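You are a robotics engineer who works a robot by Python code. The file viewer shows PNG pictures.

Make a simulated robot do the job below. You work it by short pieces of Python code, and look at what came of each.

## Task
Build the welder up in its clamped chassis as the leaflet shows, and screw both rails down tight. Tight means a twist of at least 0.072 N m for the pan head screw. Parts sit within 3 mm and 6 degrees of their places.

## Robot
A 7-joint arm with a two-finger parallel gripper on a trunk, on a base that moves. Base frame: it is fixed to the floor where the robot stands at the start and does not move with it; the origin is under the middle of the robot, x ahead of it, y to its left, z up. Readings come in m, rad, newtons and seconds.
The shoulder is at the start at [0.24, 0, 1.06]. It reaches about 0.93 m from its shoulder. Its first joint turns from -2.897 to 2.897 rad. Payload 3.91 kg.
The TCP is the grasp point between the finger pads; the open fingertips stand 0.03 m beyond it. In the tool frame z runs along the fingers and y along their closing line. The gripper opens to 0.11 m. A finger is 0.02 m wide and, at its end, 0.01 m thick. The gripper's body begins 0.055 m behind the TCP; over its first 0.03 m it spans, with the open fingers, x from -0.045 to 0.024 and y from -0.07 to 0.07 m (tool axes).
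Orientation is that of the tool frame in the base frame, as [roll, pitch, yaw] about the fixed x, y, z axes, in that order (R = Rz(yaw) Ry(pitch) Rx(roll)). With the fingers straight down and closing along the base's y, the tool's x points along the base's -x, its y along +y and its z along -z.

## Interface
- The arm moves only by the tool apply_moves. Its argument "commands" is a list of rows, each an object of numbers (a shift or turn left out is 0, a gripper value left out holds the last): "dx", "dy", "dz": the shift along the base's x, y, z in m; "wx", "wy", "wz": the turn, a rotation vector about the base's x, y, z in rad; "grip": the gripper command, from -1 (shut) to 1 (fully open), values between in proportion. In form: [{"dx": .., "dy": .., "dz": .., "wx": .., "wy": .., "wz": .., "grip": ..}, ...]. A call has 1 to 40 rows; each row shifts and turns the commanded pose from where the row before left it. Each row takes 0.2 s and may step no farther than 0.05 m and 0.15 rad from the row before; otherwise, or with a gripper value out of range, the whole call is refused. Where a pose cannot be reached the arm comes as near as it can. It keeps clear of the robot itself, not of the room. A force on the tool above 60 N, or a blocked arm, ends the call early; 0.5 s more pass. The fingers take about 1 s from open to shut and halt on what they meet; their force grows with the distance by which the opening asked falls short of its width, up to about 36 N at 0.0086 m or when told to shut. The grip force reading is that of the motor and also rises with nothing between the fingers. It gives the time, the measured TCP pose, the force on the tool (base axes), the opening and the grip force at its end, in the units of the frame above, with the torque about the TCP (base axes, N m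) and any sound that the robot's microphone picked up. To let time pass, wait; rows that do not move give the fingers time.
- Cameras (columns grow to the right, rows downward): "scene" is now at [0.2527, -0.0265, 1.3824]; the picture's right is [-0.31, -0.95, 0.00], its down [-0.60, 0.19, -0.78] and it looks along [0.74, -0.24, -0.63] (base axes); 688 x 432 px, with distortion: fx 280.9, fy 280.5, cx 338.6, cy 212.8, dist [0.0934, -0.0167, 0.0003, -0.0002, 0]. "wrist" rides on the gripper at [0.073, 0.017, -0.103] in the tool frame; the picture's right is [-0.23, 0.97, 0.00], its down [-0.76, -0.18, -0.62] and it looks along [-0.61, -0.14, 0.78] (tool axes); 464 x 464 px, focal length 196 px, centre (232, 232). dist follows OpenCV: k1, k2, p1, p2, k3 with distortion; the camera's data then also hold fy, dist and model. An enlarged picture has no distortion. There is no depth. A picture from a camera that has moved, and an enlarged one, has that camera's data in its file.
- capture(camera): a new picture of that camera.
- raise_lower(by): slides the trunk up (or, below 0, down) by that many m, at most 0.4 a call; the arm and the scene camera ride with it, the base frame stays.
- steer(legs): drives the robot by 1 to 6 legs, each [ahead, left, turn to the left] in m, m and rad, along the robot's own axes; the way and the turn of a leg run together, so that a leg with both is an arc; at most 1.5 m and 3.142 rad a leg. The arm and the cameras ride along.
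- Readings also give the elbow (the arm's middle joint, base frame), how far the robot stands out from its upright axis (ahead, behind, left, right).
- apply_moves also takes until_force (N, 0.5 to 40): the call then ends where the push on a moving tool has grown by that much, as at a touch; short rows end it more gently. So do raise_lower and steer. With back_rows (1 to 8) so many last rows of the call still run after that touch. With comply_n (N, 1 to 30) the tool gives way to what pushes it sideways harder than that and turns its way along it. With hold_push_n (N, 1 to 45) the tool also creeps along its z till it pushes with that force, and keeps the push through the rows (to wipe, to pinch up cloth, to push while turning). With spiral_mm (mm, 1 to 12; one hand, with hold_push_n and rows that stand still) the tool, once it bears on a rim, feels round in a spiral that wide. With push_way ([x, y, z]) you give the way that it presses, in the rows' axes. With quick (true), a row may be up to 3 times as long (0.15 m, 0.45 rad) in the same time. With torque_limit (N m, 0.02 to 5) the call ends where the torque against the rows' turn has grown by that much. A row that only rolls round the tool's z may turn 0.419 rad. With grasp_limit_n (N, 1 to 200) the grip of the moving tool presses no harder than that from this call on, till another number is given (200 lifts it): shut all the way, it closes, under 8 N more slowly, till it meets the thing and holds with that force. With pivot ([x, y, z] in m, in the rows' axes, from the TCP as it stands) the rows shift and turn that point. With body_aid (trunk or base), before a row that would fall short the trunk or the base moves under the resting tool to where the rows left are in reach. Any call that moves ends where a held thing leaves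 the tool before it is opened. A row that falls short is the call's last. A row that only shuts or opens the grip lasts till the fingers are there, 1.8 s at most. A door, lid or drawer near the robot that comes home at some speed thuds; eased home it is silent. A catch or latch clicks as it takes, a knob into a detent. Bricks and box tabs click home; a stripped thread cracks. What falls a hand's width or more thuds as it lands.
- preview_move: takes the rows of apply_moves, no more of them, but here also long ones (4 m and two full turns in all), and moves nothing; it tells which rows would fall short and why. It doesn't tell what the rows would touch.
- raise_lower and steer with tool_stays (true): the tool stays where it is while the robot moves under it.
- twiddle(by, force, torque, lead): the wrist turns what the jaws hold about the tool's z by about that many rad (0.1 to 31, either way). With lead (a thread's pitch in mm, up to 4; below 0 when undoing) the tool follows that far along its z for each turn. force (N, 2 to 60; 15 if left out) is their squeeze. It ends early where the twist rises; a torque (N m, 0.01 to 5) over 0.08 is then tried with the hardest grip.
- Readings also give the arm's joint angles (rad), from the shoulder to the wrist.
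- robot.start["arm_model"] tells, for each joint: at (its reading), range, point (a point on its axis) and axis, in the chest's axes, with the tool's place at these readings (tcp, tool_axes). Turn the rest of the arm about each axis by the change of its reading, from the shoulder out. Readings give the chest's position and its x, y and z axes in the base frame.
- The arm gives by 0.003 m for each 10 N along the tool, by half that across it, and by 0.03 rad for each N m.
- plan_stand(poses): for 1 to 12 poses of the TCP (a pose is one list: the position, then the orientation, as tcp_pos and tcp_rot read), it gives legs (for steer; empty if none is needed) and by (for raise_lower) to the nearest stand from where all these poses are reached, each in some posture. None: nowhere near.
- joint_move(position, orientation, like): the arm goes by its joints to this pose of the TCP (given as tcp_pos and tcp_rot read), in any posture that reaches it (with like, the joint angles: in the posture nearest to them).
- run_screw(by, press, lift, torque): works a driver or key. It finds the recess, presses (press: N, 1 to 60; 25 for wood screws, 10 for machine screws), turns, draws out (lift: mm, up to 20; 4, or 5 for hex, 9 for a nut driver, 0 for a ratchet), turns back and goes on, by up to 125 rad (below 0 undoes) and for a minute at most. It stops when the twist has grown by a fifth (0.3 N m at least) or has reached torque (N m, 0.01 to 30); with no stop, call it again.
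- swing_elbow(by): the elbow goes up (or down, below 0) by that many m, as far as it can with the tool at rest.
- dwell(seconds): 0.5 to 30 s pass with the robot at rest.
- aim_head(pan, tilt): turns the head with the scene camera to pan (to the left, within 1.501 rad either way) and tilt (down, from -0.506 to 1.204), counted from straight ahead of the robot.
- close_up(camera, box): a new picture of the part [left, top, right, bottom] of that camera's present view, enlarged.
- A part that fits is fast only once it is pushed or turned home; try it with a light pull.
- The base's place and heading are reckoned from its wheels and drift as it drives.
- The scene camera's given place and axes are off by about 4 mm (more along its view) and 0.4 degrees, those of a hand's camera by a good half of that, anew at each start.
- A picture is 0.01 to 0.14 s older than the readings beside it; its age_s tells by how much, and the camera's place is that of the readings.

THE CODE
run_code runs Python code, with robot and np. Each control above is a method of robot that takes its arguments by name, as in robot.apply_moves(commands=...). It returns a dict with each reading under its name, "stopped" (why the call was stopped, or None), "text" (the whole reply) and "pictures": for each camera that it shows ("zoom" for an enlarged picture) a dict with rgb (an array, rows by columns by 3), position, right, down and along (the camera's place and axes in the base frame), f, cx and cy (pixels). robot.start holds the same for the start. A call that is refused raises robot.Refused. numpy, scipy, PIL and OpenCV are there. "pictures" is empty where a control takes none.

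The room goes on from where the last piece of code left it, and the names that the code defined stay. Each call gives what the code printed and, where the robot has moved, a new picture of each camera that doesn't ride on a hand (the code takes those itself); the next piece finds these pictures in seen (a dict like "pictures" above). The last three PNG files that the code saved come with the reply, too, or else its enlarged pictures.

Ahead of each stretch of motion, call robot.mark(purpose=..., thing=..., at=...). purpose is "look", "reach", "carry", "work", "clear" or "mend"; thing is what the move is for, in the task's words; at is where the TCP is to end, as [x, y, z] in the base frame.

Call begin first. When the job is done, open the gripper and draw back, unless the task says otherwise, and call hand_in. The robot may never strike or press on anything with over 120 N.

Request:
begin()

```text
The code runs in /workdir/runs/start0.
time: 0.0
tcp_pos: [0.5557, -0.0023, 1.2436]
tcp_rot: [3.141, 0.002, 3.142]
contact_force: [0.1, 0.0, 0.1]
wrist_torque: [0.02, -0.04, 0.04]
grip_width: 0.1097
finger_force: 0.1
joint angles: [1.187, 2.136, -0.836, 1.806, -0.763, 2.011, -2.108]
elbow: [0.3723, -0.2604, 1.2727]
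trunk travel left (down, up): [-0.575, 0.107]
robot x, y, heading: [-0.0009, 0.0003, -0.0]
stands out: [0.605, 0.34, 0.34, 0.34]
chest position: [0.1405, -0.001, 1.0602]
chest axes: [[1.0, 0.0, 0.0], [0.0, 1.0, 0.0], [0.0, 0.0, 1.0]]
head pan, tilt: [-0.311, 0.675]
at 0 s; pictures: scene
```

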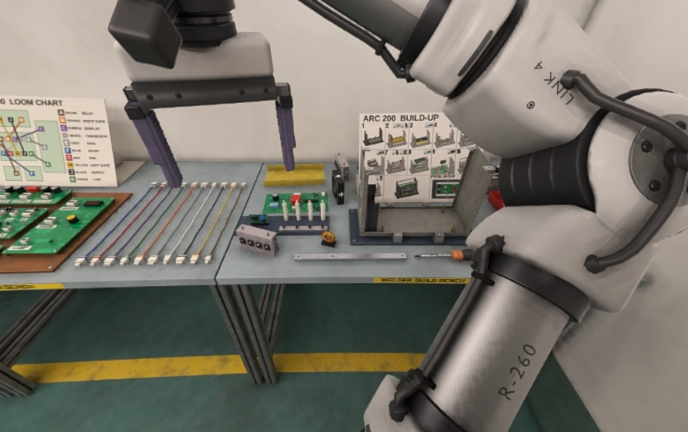

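```python
import numpy as np, cv2
from PIL import Image
print(robot.start.keys())
for k,v in robot.start.items():
    if k not in('pictures',): print(k, v)
def save(p,name):
    Image.fromarray(np.asarray(p['rgb']).astype(np.uint8)).save(name)
r=robot.close_up(camera='scene',box=[350,105,470,210]); z=r['pictures']['zoom']; save(z,'a.png'); print({k:v for k,v in z.items() if k!='rgb'}, z['rgb'].shape)
r=robot.close_up(camera='scene',box=[225,150,365,270]); z=r['pictures']['zoom']; save(z,'b.png')
r=robot.close_up(camera='scene',box=[340,150,520,280]); z=r['pictures']['zoom']; save(z,'c.png')
```

```text
dict_keys(['stopped', 'text', 'time', 'tcp_pos', 'tcp_rot', 'contact_force', 'wrist_torque', 'grip_width', 'finger_force', 'joint angles', 'elbow', 'trunk travel left (down, up)', 'robot x, y, heading', 'stands out', 'chest position', 'chest axes', 'head pan, tilt', 'pictures', 'arm_model'])
stopped None
text time: 0.0
tcp_pos: [0.5557, -0.0023, 1.2436]
tcp_rot: [3.141, 0.002, 3.142]
contact_force: [0.1, 0.0, 0.1]
wrist_torque: [0.02, -0.04, 0.04]
grip_width: 0.1097
finger_force: 0.1
joint angles: [1.187, 2.136, -0.836, 1.806, -0.763, 2.011, -2.108]
elbow: [0.3723, -0.2604, 1.2727]
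trunk travel left (down, up): [-0.575, 0.107]
robot x, y, heading: [-0.0009, 0.0003, -0.0]
stands out: [0.605, 0.34, 0.34, 0.34]
chest position: [0.1405, -0.001, 1.0602]
chest axes: [[1.0, 0.0, 0.0], [0.0, 1.0, 0.0], [0.0, 0.0, 1.0]]
head pan, tilt: [-0.311, 0.675]
time 0.0
tcp_pos [0.5557, -0.0023, 1.2436]
tcp_rot [3.141, 0.002, 3.142]
contact_force [0.1, 0.0, 0.1]
wrist_torque [0.02, -0.04, 0.04]
grip_width 0.1097
finger_force 0.1
joint angles [1.187, 2.136, -0.836, 1.806, -0.763, 2.011, -2.108]
elbow [0.3723, -0.2604, 1.2727]
trunk travel left (down, up) [-0.575, 0.107]
robot x, y, heading [-0.0009, 0.0003, -0.0]
stands out [0.605, 0.34, 0.34, 0.34]
chest position [0.1405, -0.001, 1.0602]
chest axes [[1.0, 0.0, 0.0], [0.0, 1.0, 0.0], [0.0, 0.0, 1.0]]
head pan, tilt [-0.311, 0.675]
arm_model {'at': [1.18735, 2.13663, -0.83531, 1.80711, -0.76253, 2.00992, -2.10818], 'range': [[-2.86234, 2.86234], [-1.15192, 2.16421], [-2.56563, 2.56563], [0.03491, 2.56563], [-2.86234, 2.86234], [-2.00713, 2.00713], [-3.00197, 3.00197]], 'point': [[0.1, 0.0, 0.1], [0.1, 0.0, 0.0], [0.1341, -0.0845, 0.0579], [0.2332, -0.2603, 0.213], [0.302, -0.1925, 0.285], [0.4155, -0.0023, 0.3891], [0.4155, -0.0022, 0.3191]], 'axis': [[0.0, 0.0, -1.0], [-0.9274, -0.3741, 0.0], [0.3158, -0.7828, 0.5361], [-0.771, 0.1177, 0.6259], [0.4638, 0.7773, 0.4251], [-0.859, 0.512, 0.0009], [-0.0008, 0.0004, -1.0]], 'slides': [False, False, False, False, False, False, False], 'tcp': [0.4154, -0.0022, 0.1841], 'tool_axes': [[-1.0, 0.0001, 0.0008], [0.0001, 1.0, 0.0004], [-0.0008, 0.0004, -1.0]]}
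{'position': array([ 0.2527, -0.0265,  1.3824]), 'right': array([-0.3051, -0.9523,  0.    ]), 'down': array([-0.5954,  0.1908, -0.7804]), 'along': array([ 0.7432, -0.2381, -0.6252]), 'f': 1172.4, 'cx': 51.4, 'cy': 444.7, 'age_s': 0.029} (433, 688, 3)
at 0 s; pictures: a.png, b.png, c.png
```

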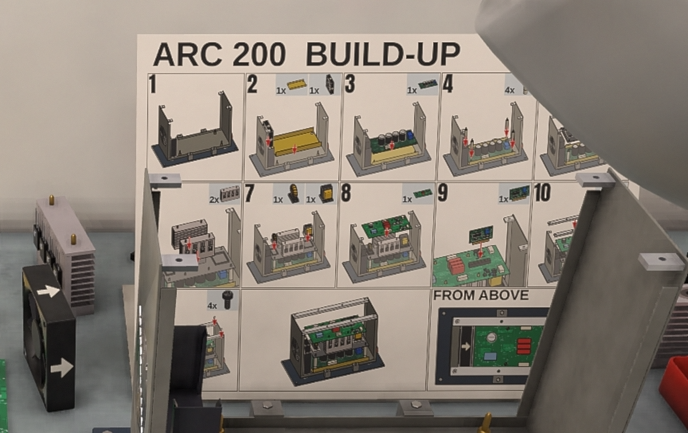

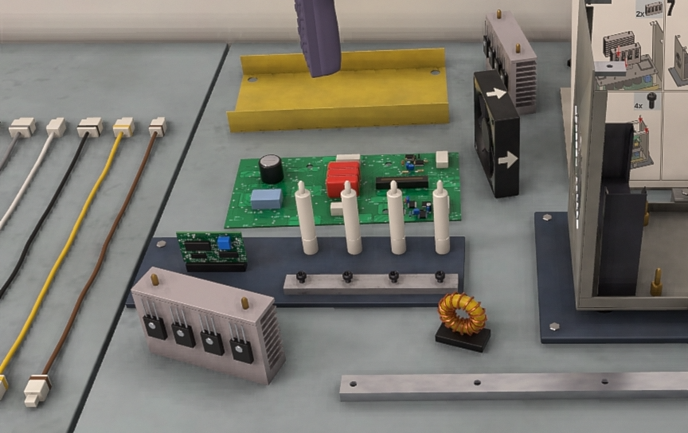

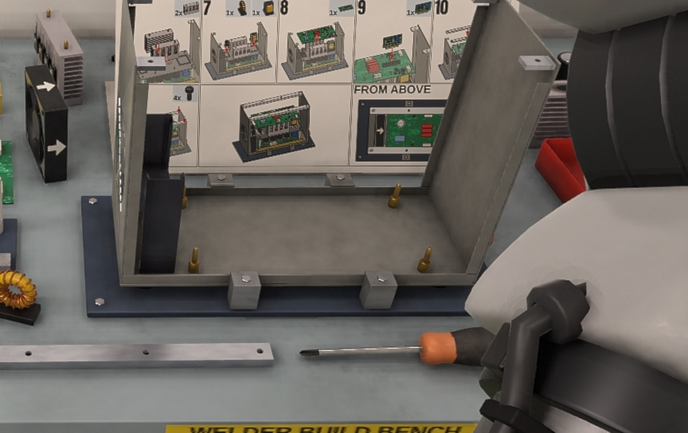

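```python
r=robot.capture(camera='wrist'); w=r['pictures']['wrist']; save(w,'a.png'); print({k:v for k,v in w.items() if k!='rgb'})
r=robot.close_up(camera='scene',box=[355,112,425,165]); z=r['pictures']['zoom']; save(z,'b.png'); print(z['f'])
r=robot.close_up(camera='scene',box=[405,112,475,165]); z=r['pictures']['zoom']; save(z,'c.png')
print({k:v for k,v in robot.start['pictures']['scene'].items() if k!='rgb'})
```

```text
{'position': array([0.4818, 0.0151, 1.3473]), 'right': array([ 0.2274,  0.9738, -0.0013]), 'down': array([ 0.7623, -0.1772,  0.6225]), 'along': array([ 0.606 , -0.1426, -0.7826]), 'f': 196.1, 'cx': 232.0, 'cy': 232.0, 'age_s': 0.035}
2322.3
{'position': array([ 0.2527, -0.0265,  1.3824]), 'right': array([-0.3051, -0.9523,  0.    ]), 'down': array([-0.5954,  0.1908, -0.7804]), 'along': array([ 0.7432, -0.2381, -0.6252]), 'f': 280.9, 'cx': 338.6, 'cy': 212.8, 'fy': 280.5, 'dist': array([ 0.0934, -0.0167,  0.0003, -0.0002,  0.    ]), 'model': 'radial', 'age_s': 0.029}
at 0 s; pictures: a.png, b.png, c.png
```

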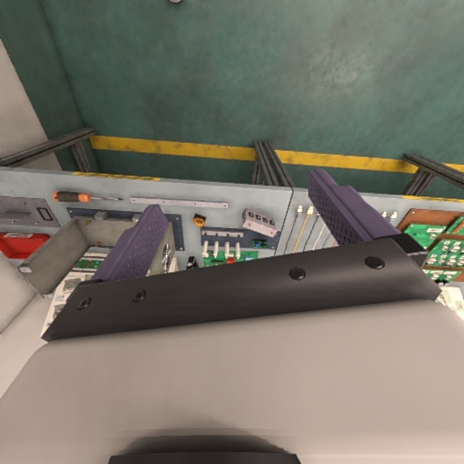

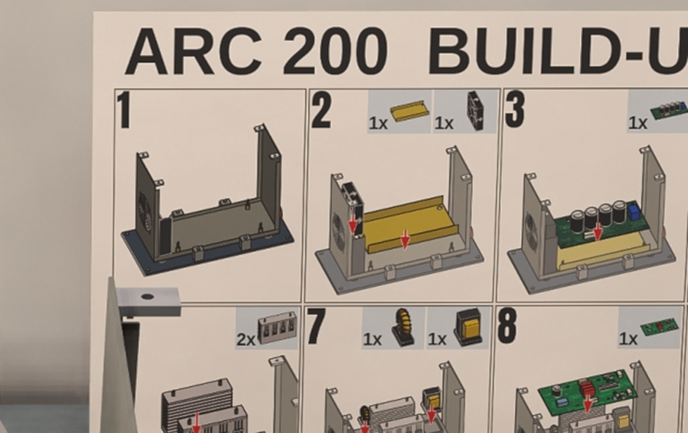

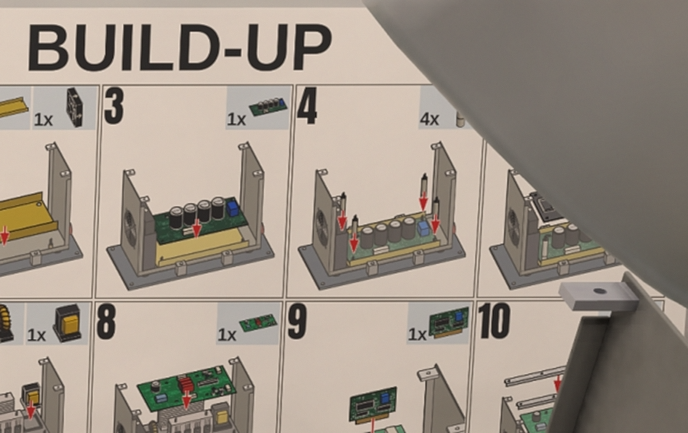

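```python
lib = r'''
import numpy as np, cv2
from PIL import Image, ImageDraw
from scipy.spatial.transform import Rotation as Rot
def save(p,name,scale=1):
    a=p['rgb'] if isinstance(p,dict) else p
    im=Image.fromarray(np.asarray(a).astype(np.uint8))
    if scale!=1: im=im.resize((int(im.width*scale),int(im.height*scale)),Image.LANCZOS)
    im.save(name)
def Kmat(p): return np.array([[p['f'],0,p['cx']],[0,p.get('fy',p['f']),p['cy']],[0,0,1.]])
def Rcam(p):
    M=np.array([p['right'],p['down'],p['along']],float).T
    U,_,Vt=np.linalg.svd(M); return U@Vt
def ray(p,u,v):
    if 'dist' in p and p['dist'] is not None:
        n=cv2.undistortPoints(np.array([[[u,v]]],float),Kmat(p),np.array(p['dist'],float))[0,0]
    else: n=[(u-p['cx'])/p['f'],(v-p['cy'])/p.get('fy',p['f'])]
    d=Rcam(p)@np.array([n[0],n[1],1.]); return np.array(p['position'],float),d/np.linalg.norm(d)
def onz(p,u,v,z):
    o,d=ray(p,u,v); return o+d*(z-o[2])/d[2]
def proj(p,X):
    X=np.atleast_2d(np.array(X,float)); c=(X-np.array(p['position']))@Rcam(p)
    dist=np.array(p['dist'],float) if ('dist' in p and p['dist'] is not None) else np.zeros(5)
    uv,_=cv2.projectPoints(c,np.zeros(3),np.zeros(3),Kmat(p),dist); uv=uv[:,0]
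    return uv[0] if len(uv)==1 else uv
def tri(*obs):
    A=np.zeros((3,3));b=np.zeros(3);rs=[]
    for p,u,v in obs:
        o,d=ray(p,u,v);M=np.eye(3)-np.outer(d,d);A+=M;b+=M@o;rs.append((o,M))
    X=np.linalg.solve(A,b); return X,[round(float(np.linalg.norm(M@(X-o))),4) for o,M in rs]
'''
open('lib.py','w').write(lib); exec(lib)
np.set_printoptions(precision=4,suppress=True,linewidth=160)
S0=robot.start['pictures']['scene']; W0=w
print(tri((S0,415,256),(W0,122,200)))
print(tri((S0,328,238),(W0,199,220)))
print(tri((S0,294,257),(W0,229,206)))
print(tri((S0,408,256),(W0,131,200)))
r=robot.close_up(camera='wrist',box=[0,160,150,310]); save(r['pictures']['zoom'],'a.png')
r=robot.close_up(camera='wrist',box=[140,160,290,310]); save(r['pictures']['zoom'],'b.png')
save(S0,'c.png',2)
```

```text
(array([ 0.7013, -0.3937,  0.7979]), [0.0013, 0.0013])
(array([ 0.8134, -0.1737,  0.8258]), [0.0009, 0.0009])
(array([ 0.8041, -0.0715,  0.7915]), [0.0006, 0.0006])
(array([ 0.715 , -0.3795,  0.7843]), [0.0022, 0.0022])
at 0 s; pictures: a.png, b.png, c.png
```

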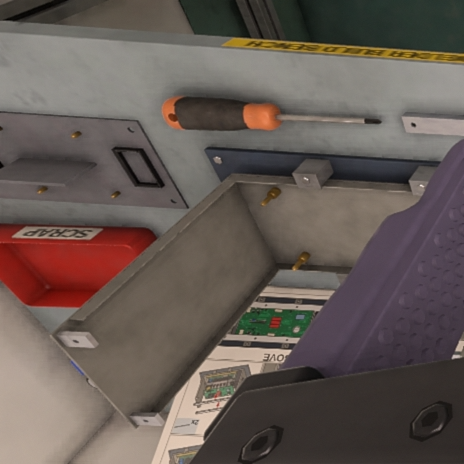

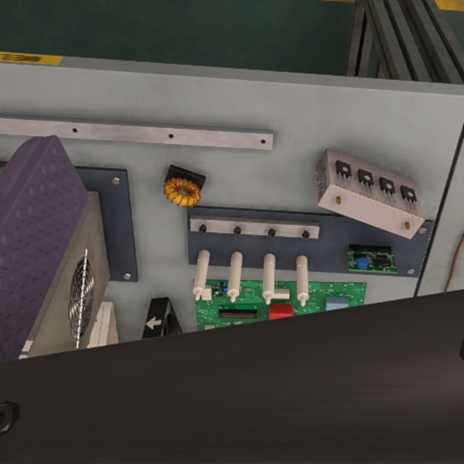

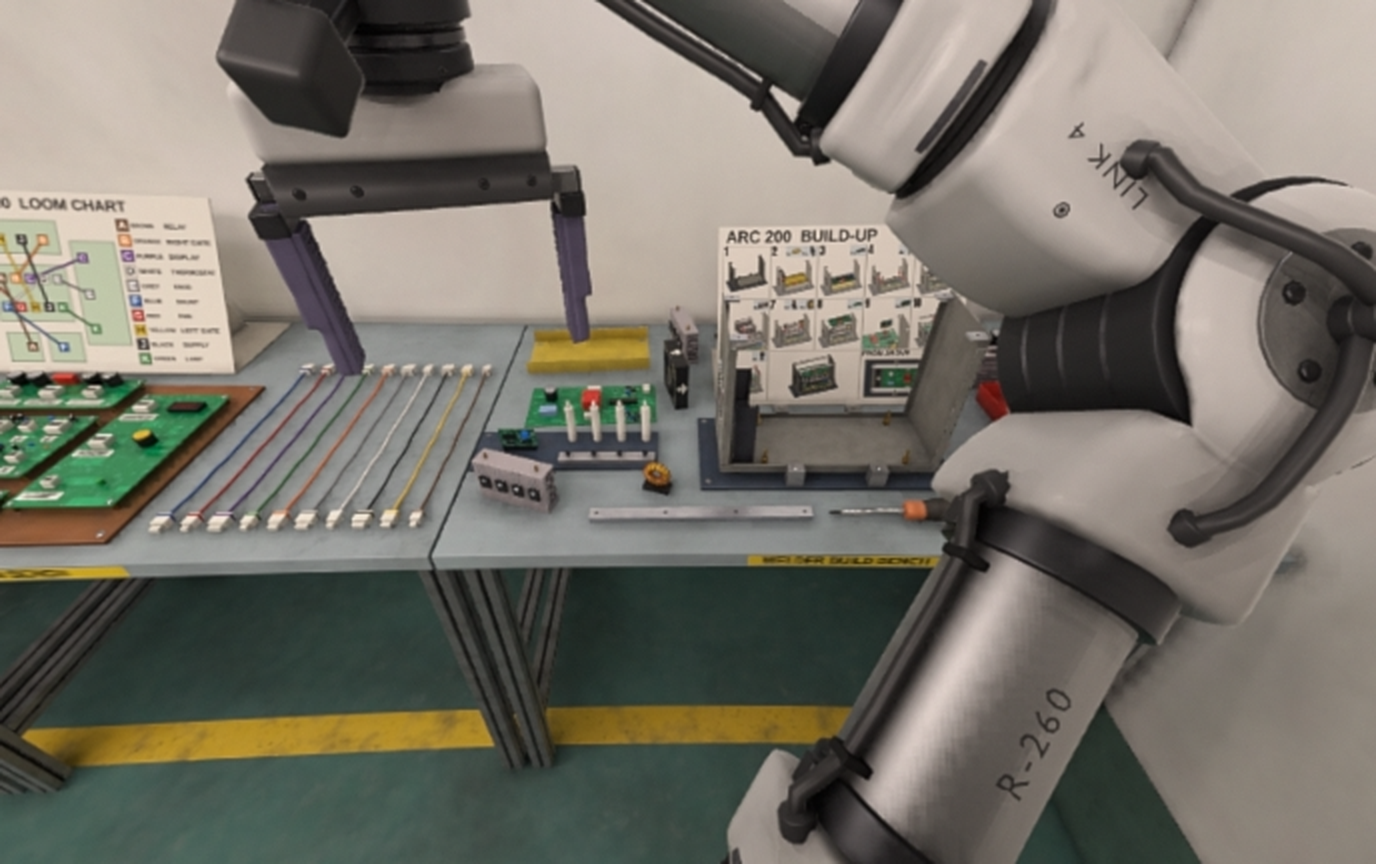

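```python
zb=0.79
e1=onz(S0,0,579/2,zb);e2=onz(S0,432/2,571/2,zb);e3=onz(S0,930/2,564/2,zb)
print(e1,e2,e3, np.degrees(np.arctan2(*(e3-e2)[:2][::-1])), np.degrees(np.arctan2(*(e3-e1)[:2][::-1])))
e4=onz(W0,0,168,zb); e5=onz(W0,292,188,zb); print(e4,e5,np.degrees(np.arctan2(*(e4-e5)[:2][::-1])))
th=np.arctan2(*(e3-e2)[:2][::-1])+np.pi/2
A=np.array([[np.cos(th),np.sin(th)],[-np.sin(th),np.cos(th)]])
def B(P): return A@(np.array(P)[:2])
for n,P in dict(edge=e2,edge3=e3,back=onz(S0,270,162,zb),tray_l=onz(S0,264,186,zb),tray_r=onz(S0,325,184,zb),tray_back=onz(S0,325,170,zb),hs1=onz(S0,257,252,zb),hs2=onz(S0,345,181,zb),fan=onz(S0,340,204,zb),jigFL=onz(S0,351,244,zb),jigBL=onz(S0,350,210,zb),jigFR=onz(W0,66,208,zb),mid=onz(W0,20,213,zb),mid0=onz(W0,0,213,zb),scrap=onz(W0,20,245,zb)).items(): print(n,P,B(P))
```

```text
[0.9251 0.5945 0.79  ] [0.7728 0.1295 0.79  ] [ 0.5915 -0.4716  0.79  ] -106.77820364439977 -107.37107540270604
[ 0.5317 -0.6852  0.79  ] [0.7865 0.133  0.79  ] -107.2991136025025
edge [0.7728 0.1295 0.79  ] [0.7025 0.3471]
edge3 [ 0.5915 -0.4716  0.79  ] [ 0.7025 -0.2808]
back [ 1.3813 -0.0775  0.79  ] [1.3449 0.3245]
tray_l [ 1.1987 -0.032   0.79  ] [1.1569 0.3154]
tray_r [ 1.1427 -0.2565  0.79  ] [1.168  0.0843]
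tray_back [ 1.2454 -0.2852  0.79  ] [1.2747 0.0864]
hs1 [0.8575 0.0238 0.79  ] [0.8141 0.2704]
hs2 [ 1.1396 -0.337   0.79  ] [1.1883 0.0063]
fan [ 1.0025 -0.2719  0.79  ] [1.0383 0.0291]
jigFL [ 0.8049 -0.2419  0.79  ] [0.8405 0.0007]
jigBL [ 0.9596 -0.2939  0.79  ] [ 1.0036 -0.0043]
jigFR [ 0.6898 -0.5991  0.79  ] [ 0.8334 -0.3744]
mid [ 0.6714 -0.7652  0.79  ] [ 0.8637 -0.5388]
mid0 [ 0.656  -0.8311  0.79  ] [ 0.868  -0.6063]
scrap [ 0.7911 -0.8941  0.79  ] [ 1.0155 -0.6276]
at 0 s; pictures: none, as the robot has not moved
```

```python
th=np.radians(-17.1)
A=np.array([[np.cos(th),np.sin(th)],[-np.sin(th),np.cos(th)]])
def Wd(X,Y,z): 
    p=A.T@np.array([X,Y]); return [p[0],p[1],z]
print('wall',B(onz(S0,555,352,0)),B(onz(S0,608,430,0)),'leg',B(onz(S0,265,383,0)))
def pose(X,Y,z,yaw=0): return Wd(X,Y,z)+[np.pi,0,np.pi+th+yaw]
ps=[pose(1.165,0.20,0.83,np.pi/2),pose(1.19,0.01,0.86),pose(0.79,0,0.82,np.pi/2),pose(0.785,-0.3,0.82,np.pi/2),pose(0.86,-0.56,0.84,np.pi/2),pose(1.17,-0.55,0.84,np.pi/2),pose(0.92,-0.19,0.84,np.pi/2),pose(0.88,-0.19,1.05,np.pi/2),pose(0.88,-0.19,1.17,0)]
r=robot.plan_stand(poses=ps); print(r['text'])
r=robot.plan_stand(poses=ps[:2]); print(r['text'])
```

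```text
wall [ 0.9187 -0.9731] [ 0.633  -0.9861] leg [0.7821 0.3658]
legs: None
by: None
legs: [[0.375, -0.15, 0.0]]
by: 0.0
at 0 s; pictures: scene
```

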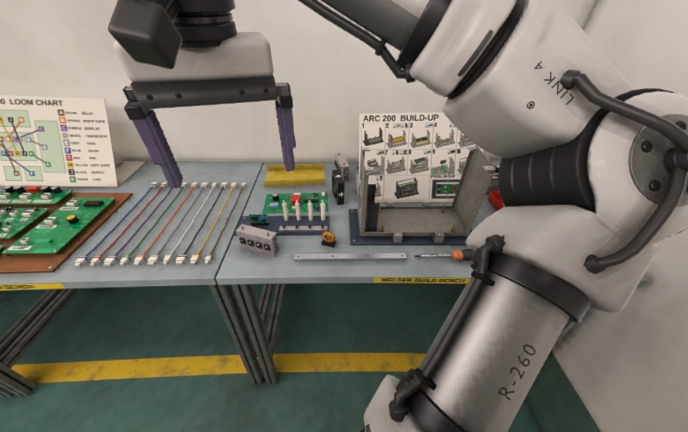

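```python
lib2=r'''
from scipy.optimize import least_squares
AM=robot.start['arm_model']
QL=np.array(AM['range']); Q0=np.array(AM['at'])
def fk(q,allp=False):
    R=np.eye(3);t=np.zeros(3);pts=[]
    for i in range(7):
        a=np.array(AM['axis'][i]);a=a/np.linalg.norm(a);p=np.array(AM['point'][i])
        pts.append(R@p+t)
        Ri=Rot.from_rotvec(a*(q[i]-Q0[i])).as_matrix()
        t=R@(p-Ri@p)+t;R=R@Ri
    P=R@np.array(AM['tcp'])+t; Rt=R@np.array(AM['tool_axes']).T
    return (P,Rt,np.array(pts)) if allp else (P,Rt)
def ik(P,Rt,q0,w=1e-3):
    def f(q):
        p,R=fk(q); return np.r_[p-P,0.3*Rot.from_matrix(R@Rt.T).as_rotvec(),w*(q-q0)]
    s=least_squares(f,np.clip(q0,QL[:,0]+1e-3,QL[:,1]-1e-3),bounds=(QL[:,0],QL[:,1]),max_nfev=60)
    return s.x,np.linalg.norm(s.fun[:6])
def Rdown(yaw):  # fingers down; yaw=0: closing along y, camera towards -x
    return Rot.from_euler('xyz',[np.pi,0,np.pi+yaw]).as_matrix()
'''
open('lib2.py','w').write(lib2); exec(lib2)
print(fk(Q0,True)); print(fk(np.zeros(7),True))
for Xb in (0.30,0.36):
  for n,(X,Y,z,yw) in dict(tray=(1.165,.2,.83,90),trayN=(1.165,.2,.83,-90),hs2=(1.19,.01,.86,0),rail=(.79,0,.82,90),railN=(.79,0,.82,-90),drv=(.785,-.3,.82,90),mid=(.86,-.56,.84,90),cap=(1.17,-.55,.84,90),ch=(.92,-.19,.84,90),chN=(.92,-.19,.84,-90),ch0=(.92,-.19,.84,0),top=(.88,-.19,1.05,90),scr=(.88,-.19,1.17,0)).items():
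    out=[]
    for cz in (1.0,1.06,1.16):
        q,e=ik(np.array([X-Xb-0.1405,Y+0.187,z-cz]),Rdown(np.radians(yw)),Q0); out.append(round(e,3))
    print(Xb,n,out,np.round(q,2))
```

```text
(array([ 0.4154, -0.0022,  0.1841]), array([[-1.    ,  0.0001, -0.0008],
       [ 0.0001,  1.    ,  0.0004],
       [ 0.0008,  0.0004, -1.    ]]), array([[ 0.1   ,  0.    ,  0.1   ],
       [ 0.1   ,  0.    ,  0.    ],
       [ 0.1341, -0.0845,  0.0579],
       [ 0.2332, -0.2603,  0.213 ],
       [ 0.302 , -0.1925,  0.285 ],
       [ 0.4155, -0.0023,  0.3891],
       [ 0.4155, -0.0022,  0.3191]]))
(array([ 0.0999, -0.    , -0.925 ]), array([[-1.,  0.,  0.],
       [ 0.,  1., -0.],
       [-0., -0., -1.]]), array([[ 0.1   ,  0.    ,  0.1   ],
       [ 0.1   ,  0.    ,  0.    ],
       [ 0.1   ,  0.    , -0.108 ],
       [ 0.1353,  0.    , -0.36  ],
       [ 0.1001,  0.    , -0.4752],
       [ 0.1   ,  0.    , -0.72  ],
       [ 0.0999,  0.    , -0.79  ]]))
0.3 tray [np.float64(0.16), np.float64(0.153), np.float64(0.145)] [-0.14  1.74 -2.25  1.3  -1.57  0.86 -3.  ]
0.3 trayN [np.float64(0.01), np.float64(0.01), np.float64(0.018)] [-0.46  1.43 -1.84  0.2  -1.33  1.34 -0.92]
0.3 hs2 [np.float64(0.0), np.float64(0.0), np.float64(0.0)] [ 0.13  1.46 -1.67  0.85 -1.59  1.43 -2.42]
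0.3 rail [np.float64(0.0), np.float64(0.0), np.float64(0.0)] [ 0.54  1.47 -1.97  2.36 -1.93  1.37 -2.84]
0.3 railN [np.float64(0.0), np.float64(0.0), np.float64(0.0)] [ 0.7   1.03 -1.83  2.36 -2.13  1.78  0.1 ]
0.3 drv [np.float64(0.147), np.float64(0.105), np.float64(0.039)] [ 1.02  2.16 -2.57  2.56 -2.28  0.6  -3.  ]
0.3 mid [np.float64(0.209), np.float64(0.178), np.float64(0.154)] [ 1.53  2.16 -2.57  2.1  -2.86  0.06 -3.  ]
0.3 cap [np.float64(0.213), np.float64(0.213), np.float64(0.219)] [ 1.04  1.9  -2.57  1.51 -2.67  0.   -3.  ]
0.3 ch [np.float64(0.118), np.float64(0.095), np.float64(0.052)] [ 0.56  2.16 -2.54  2.28 -1.89  0.5  -3.  ]
0.3 chN [np.float64(0.0), np.float64(0.0), np.float64(0.0)] [ 1.14  1.31 -1.77  2.18 -1.9   1.55 -0.51]
0.3 ch0 [np.float64(0.0), np.float64(0.0), np.float64(0.0)] [ 1.1   1.47 -1.85  2.18 -1.81  1.4  -2.03]
0.3 top [np.float64(0.098), np.float64(0.092), np.float64(0.093)] [ 0.93  1.43 -1.16  2.45 -1.37  2.01 -3.  ]
0.3 scr [np.float64(0.0), np.float64(0.0), np.float64(0.0)] [ 1.2   1.92 -1.1   2.16 -1.02  1.74 -2.06]
0.36 tray [np.float64(0.127), np.float64(0.121), np.float64(0.114)] [-0.1   1.73 -2.16  1.39 -1.57  0.96 -3.  ]
0.36 trayN [np.float64(0.0), np.float64(0.0), np.float64(0.0)] [-0.22  1.41 -1.66  0.75 -1.62  1.39 -0.59]
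0.36 hs2 [np.float64(0.0), np.float64(0.0), np.float64(0.0)] [ 0.3   1.47 -1.69  1.23 -1.63  1.43 -2.2 ]
0.36 rail [np.float64(0.004), np.float64(0.003), np.float64(0.0)] [ 0.49  1.44 -2.02  2.49 -2.01  1.41 -2.65]
0.36 railN [np.float64(0.004), np.float64(0.003), np.float64(0.0)] [ 0.71  0.95 -1.92  2.49 -2.22  1.87  0.22]
0.36 drv [np.float64(0.157), np.float64(0.119), np.float64(0.056)] [ 1.05  2.06 -2.57  2.57 -2.28  0.7  -3.  ]
0.36 mid [np.float64(0.218), np.float64(0.183), np.float64(0.154)] [ 1.61  2.16 -2.57  2.18 -2.86  0.13 -3.  ]
0.36 cap [np.float64(0.202), np.float64(0.198), np.float64(0.202)] [ 1.12  1.97 -2.57  1.67 -2.68  0.04 -3.  ]
0.36 ch [np.float64(0.089), np.float64(0.075), np.float64(0.031)] [ 0.67  2.16 -2.47  2.41 -1.91  0.58 -3.  ]
0.36 chN [np.float64(0.0), np.float64(0.0), np.float64(0.0)] [ 1.26  1.28 -1.83  2.36 -1.96  1.6  -0.44]
0.36 ch0 [np.float64(0.0), np.float64(0.0), np.float64(0.0)] [ 1.2   1.47 -1.91  2.36 -1.88  1.41 -1.94]
0.36 top [np.float64(0.068), np.float64(0.062), np.float64(0.064)] [ 1.    1.41 -1.11  2.57 -1.28  2.01 -3.  ]
0.36 scr [np.float64(0.0), np.float64(0.0), np.float64(0.0)] [ 1.31  1.9  -0.98  2.32 -0.92  1.73 -1.98]
at 0 s; pictures: none, as the robot has not moved
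```

```python
tgt=np.array(Wd(0.33,-0.17,0)[:2])-np.array([-0.0009,0.0003])
V=np.array([[np.sin(th)/th,-(1-np.cos(th))/th],[(1-np.cos(th))/th,np.sin(th)/th]])
v=np.linalg.solve(V,tgt); print(v)
robot.mark(purpose='reach',thing='welder build bench',at=Wd(0.33+0.556,-0.172,1.244))
r=robot.steer(legs=[[float(v[0]),float(v[1]),float(th)]]); print(r['text'])
r=robot.aim_head(pan=0.0,tilt=0.8); print(r['text'])
```

```text
[ 0.3031 -0.2181]
time: 2.7
tcp_pos: [0.7932, -0.4279, 1.2445]
tcp_rot: [3.141, 0.001, 2.848]
contact_force: [0.2, 0.2, 0.1]
wrist_torque: [-0.01, -0.03, 0.02]
grip_width: 0.1097
finger_force: 0.1
joint angles: [1.187, 2.136, -0.836, 1.806, -0.763, 2.011, -2.108]
elbow: [0.5404, -0.6214, 1.2719]
trunk travel left (down, up): [-0.575, 0.107]
robot x, y, heading: [0.2627, -0.2642, -0.291]
stands out: [0.605, 0.34, 0.34, 0.34]
chest position: [0.3949, -0.3059, 1.0603]
chest axes: [[0.9568, -0.2909, -0.0001], [0.2909, 0.9568, 0.0002], [0.0, -0.0002, 1.0]]
head pan, tilt: [-0.311, 0.675]
time: 3.9
tcp_pos: [0.7934, -0.428, 1.2445]
tcp_rot: [3.141, 0.001, 2.848]
contact_force: [0.2, 0.2, 0.1]
wrist_torque: [-0.01, 0.03, 0.0]
grip_width: 0.1097
finger_force: 0.0
joint angles: [1.187, 2.136, -0.836, 1.806, -0.763, 2.011, -2.108]
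elbow: [0.5446, -0.6214, 1.2762]
trunk travel left (down, up): [-0.575, 0.107]
robot x, y, heading: [0.263, -0.2645, -0.291]
stands out: [0.605, 0.34, 0.34, 0.34]
chest position: [0.3952, -0.306, 1.0603]
chest axes: [[0.9568, -0.2909, 0.0], [0.2909, 0.9568, 0.0], [0.0, 0.0, 1.0]]
head pan, tilt: [0.0, 0.801]
at 4 s; pictures: scene
```

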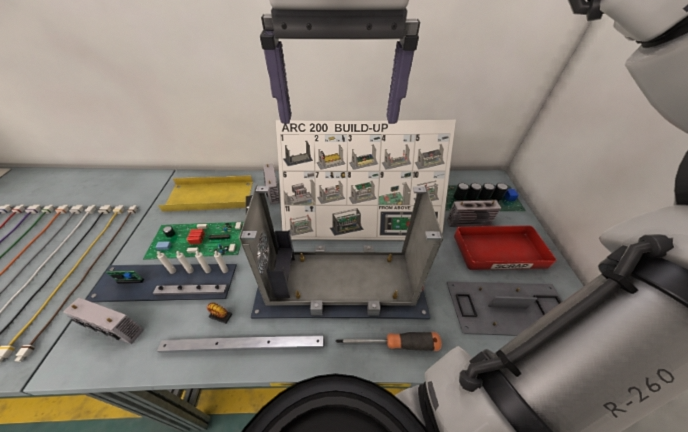

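```python
S1=seen['scene']; print({k:v for k,v in S1.items() if k!='rgb'})
def zoom(cam,box):
    return robot.close_up(camera=cam,box=[float(b) for b in box])['pictures']['zoom']
def zc(cam,u,v,k=6):
    W,H=(688,432) if cam=='scene' else (464,464)
    w,h=W/k/2,H/k/2
    u=min(max(u,w),W-w); v=min(max(v,h),H-h)
    return zoom(cam,[u-w,v-h,u+w,v+h])
save(zoom('scene',[278,130,368,190]),'a.png',2)
save(zoom('scene',[365,130,455,190]),'b.png',2)
save(zoom('scene',[278,168,368,242]),'c.png',2)
```

```text
{'position': array([ 0.5024, -0.3382,  1.3719]), 'right': array([-0.291 , -0.9567,  0.    ]), 'down': array([-0.6867,  0.2089, -0.6963]), 'along': array([ 0.6662, -0.2027, -0.7177]), 'f': 280.9, 'cx': 338.6, 'cy': 212.8, 'fy': 280.5, 'dist': array([ 0.0934, -0.0167,  0.0003, -0.0002,  0.    ]), 'model': 'radial', 'age_s': 0.05}
at 4 s; pictures: a.png, b.png, c.png
```

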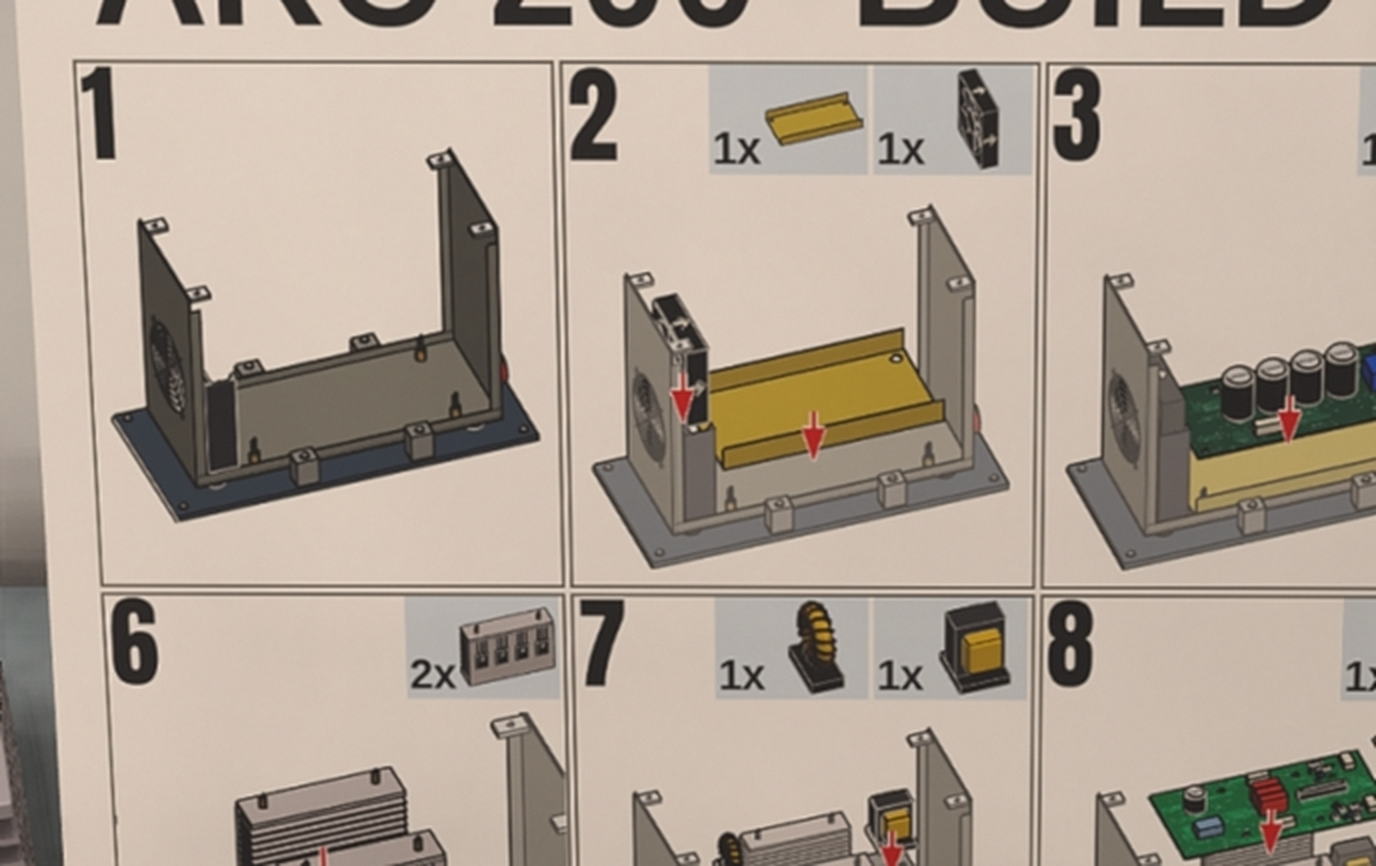

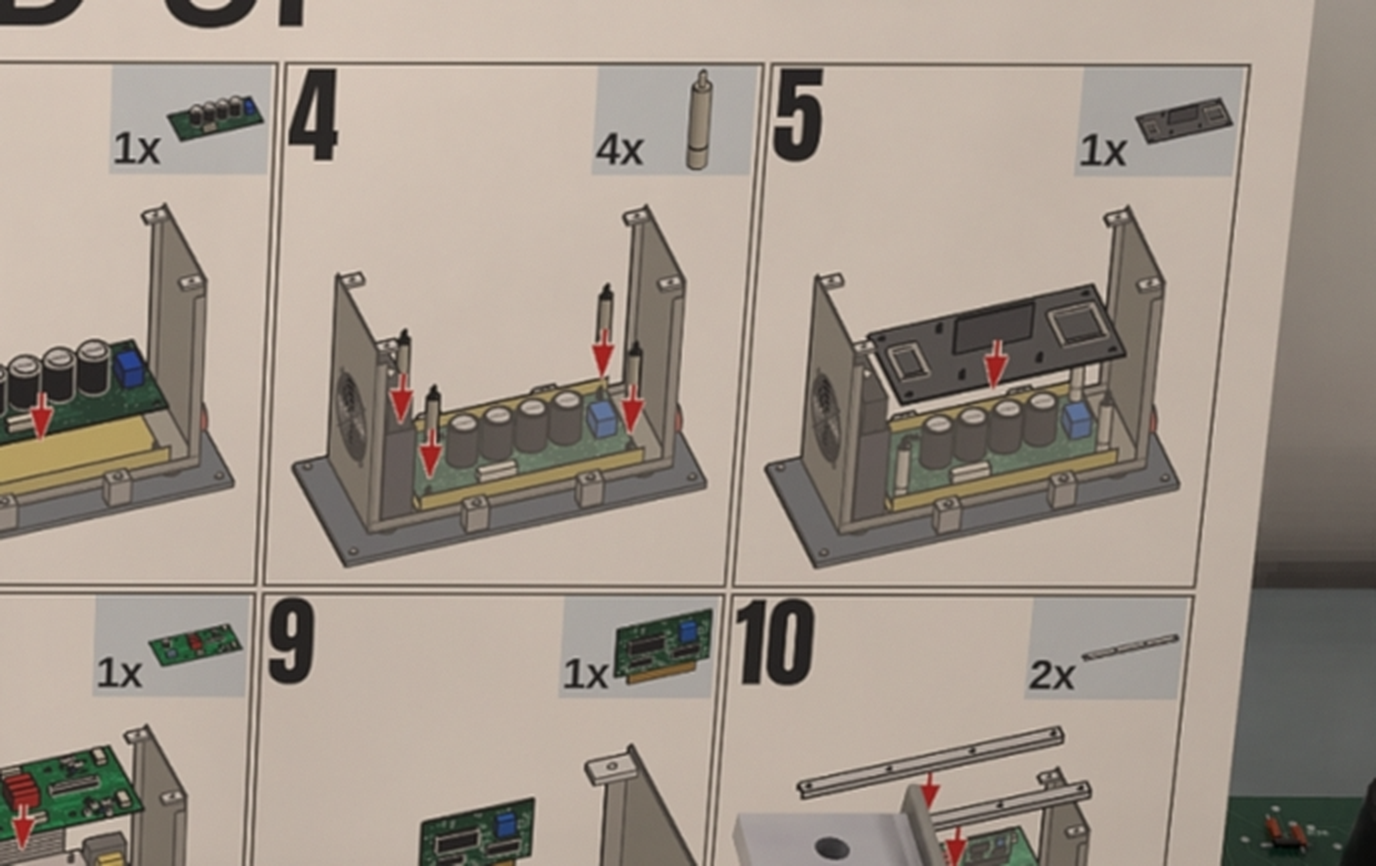

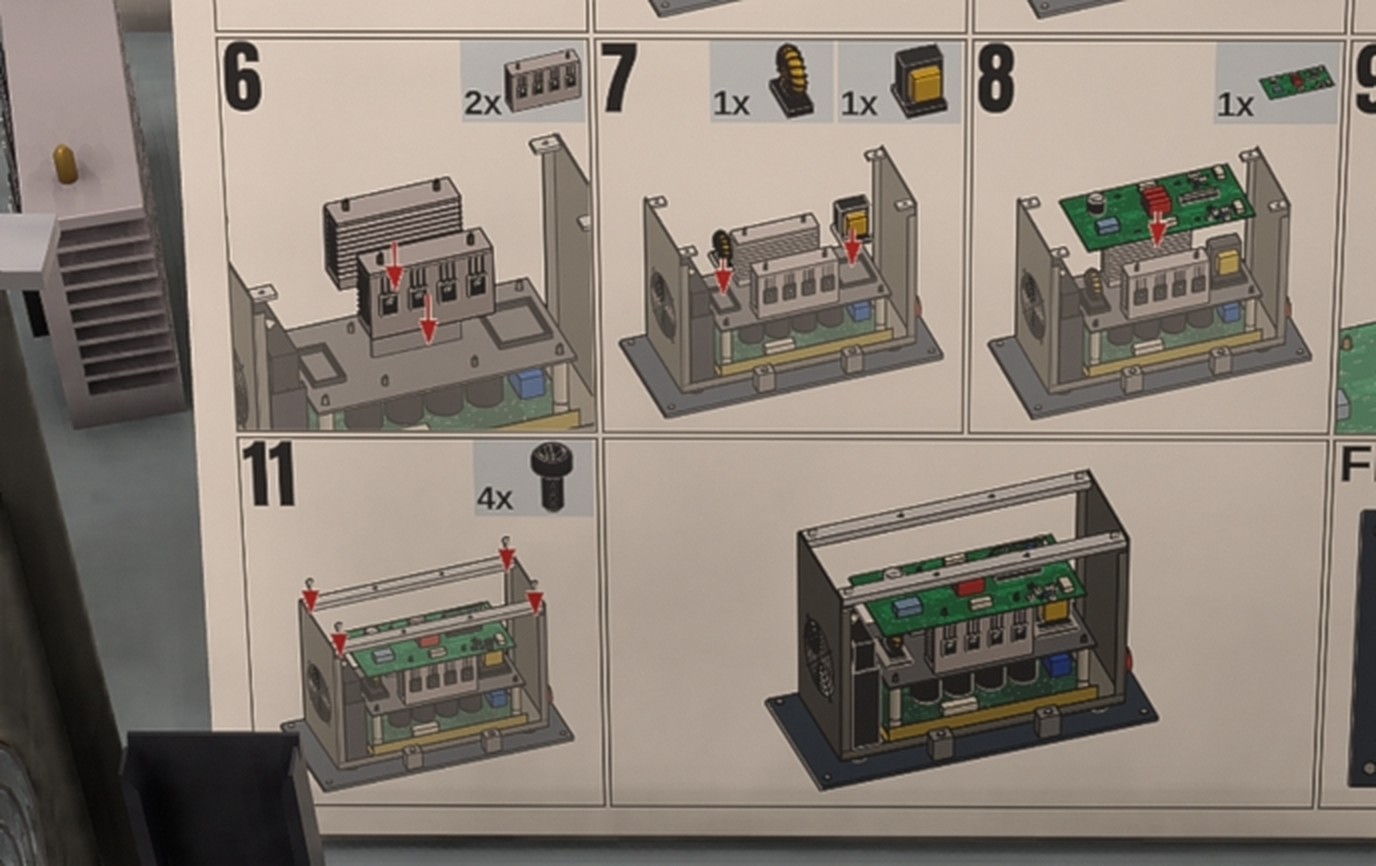

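```python
save(zoom('scene',[345,168,455,242]),'a.png',2)
save(zoom('scene',[435,170,565,275]),'b.png',2)
save(zoom('scene',[435,265,575,350]),'c.png',2)
```

```text
at 4 s; pictures: a.png, b.png, c.png
```

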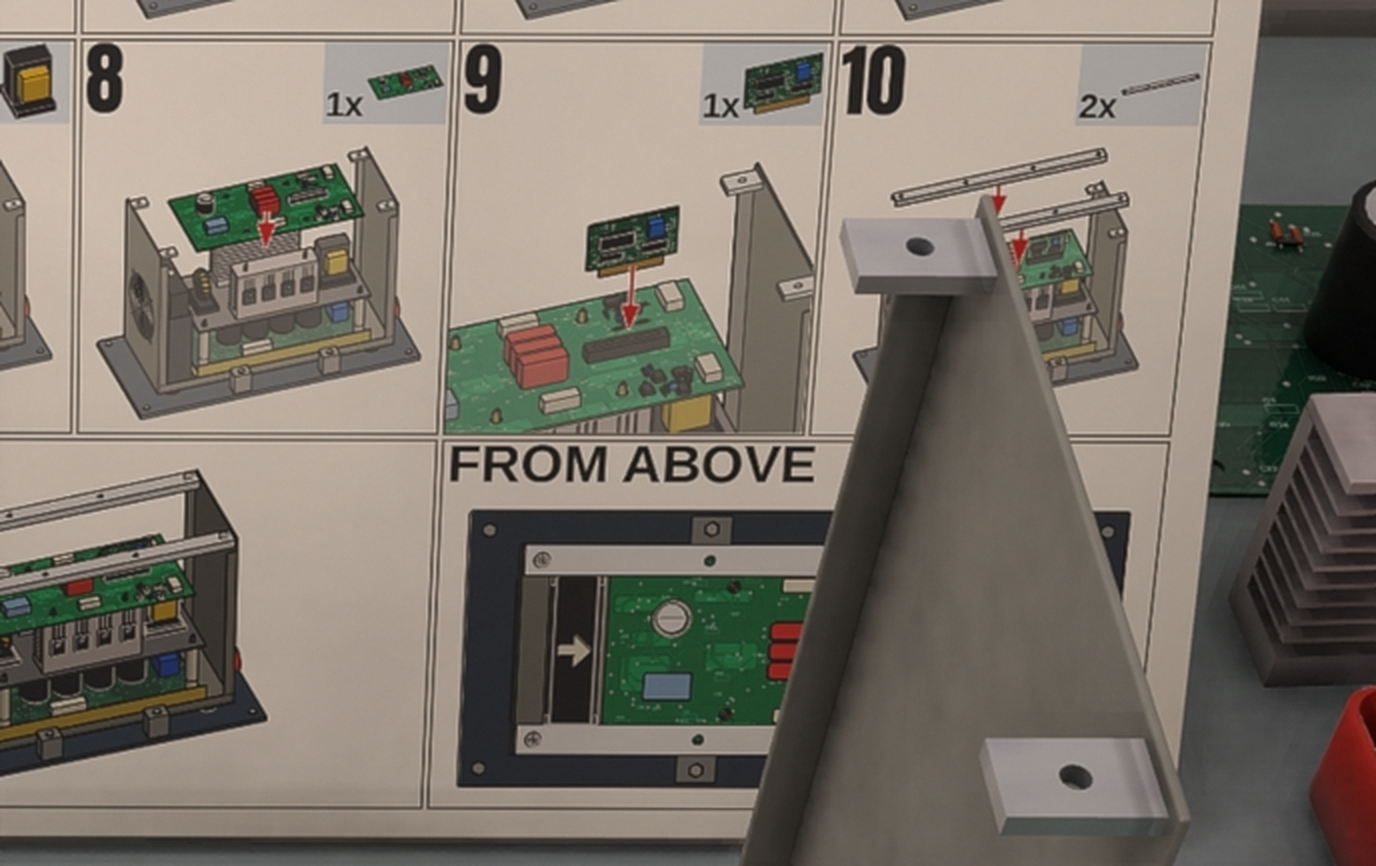

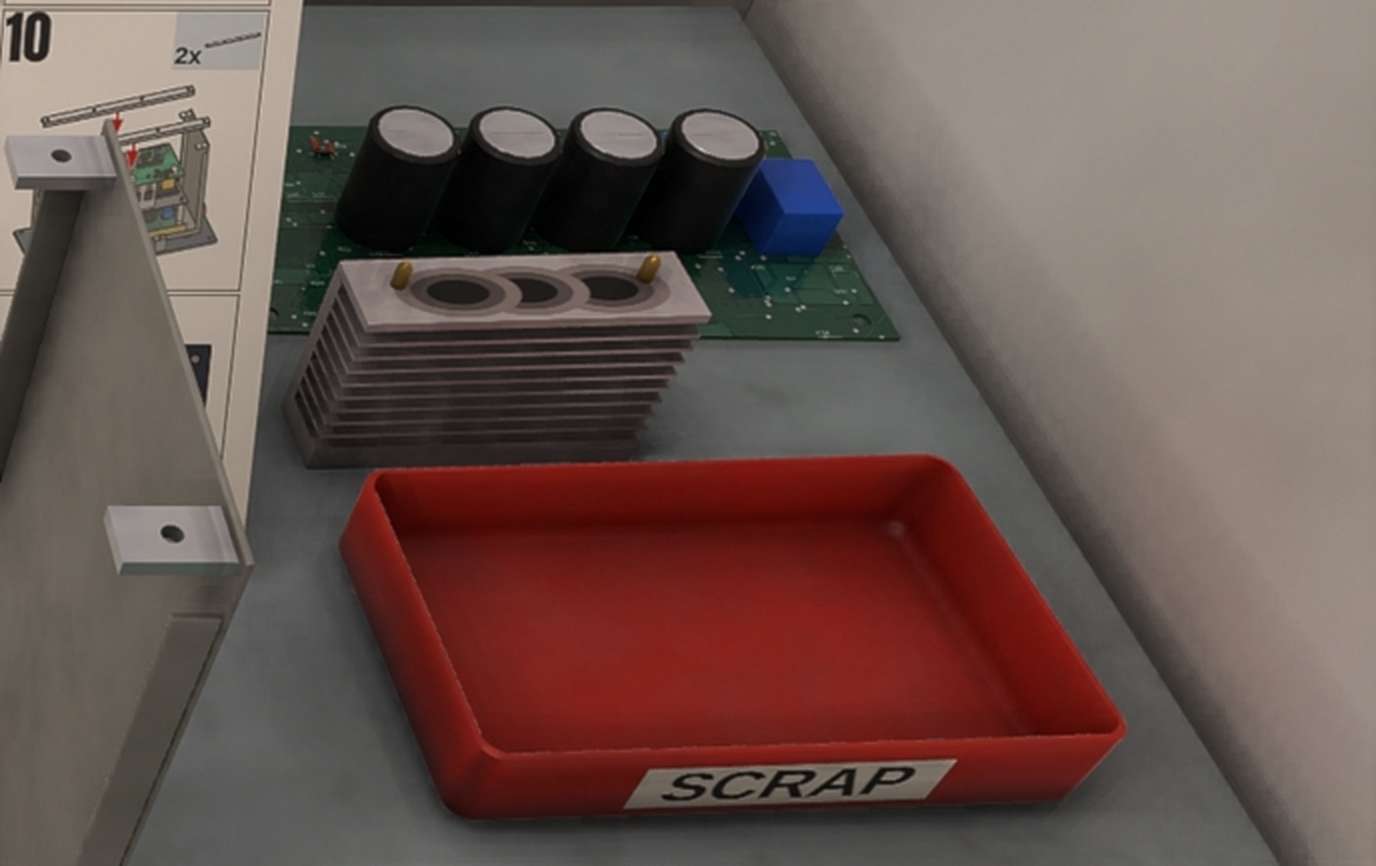

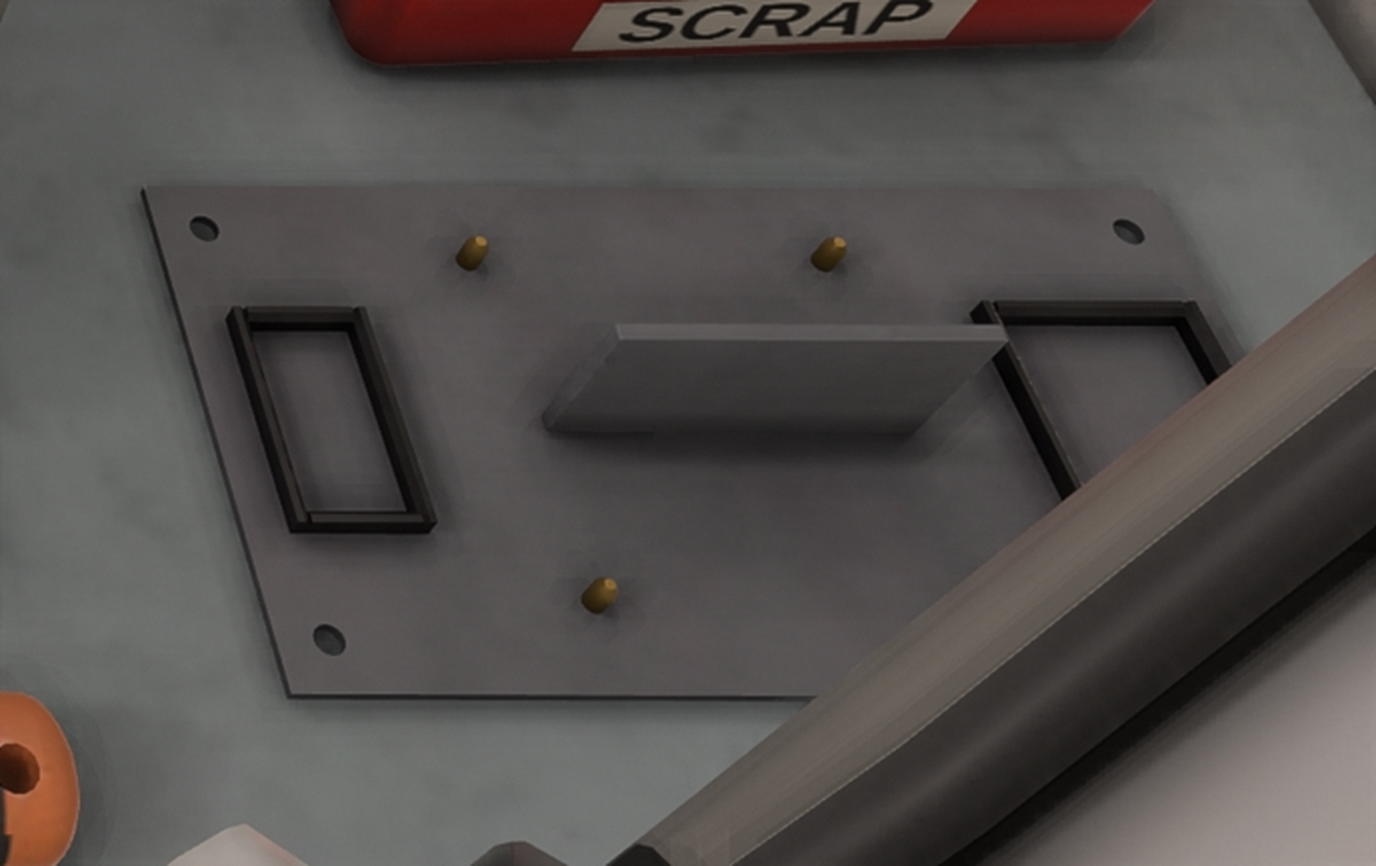

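```python
save(zoom('scene',[140,160,290,262]),'a.png',2)
save(zoom('scene',[60,245,240,355]),'b.png',2)
save(zoom('scene',[235,180,450,325]),'c.png',2)
```

```text
at 4 s; pictures: a.png, b.png, c.png
```

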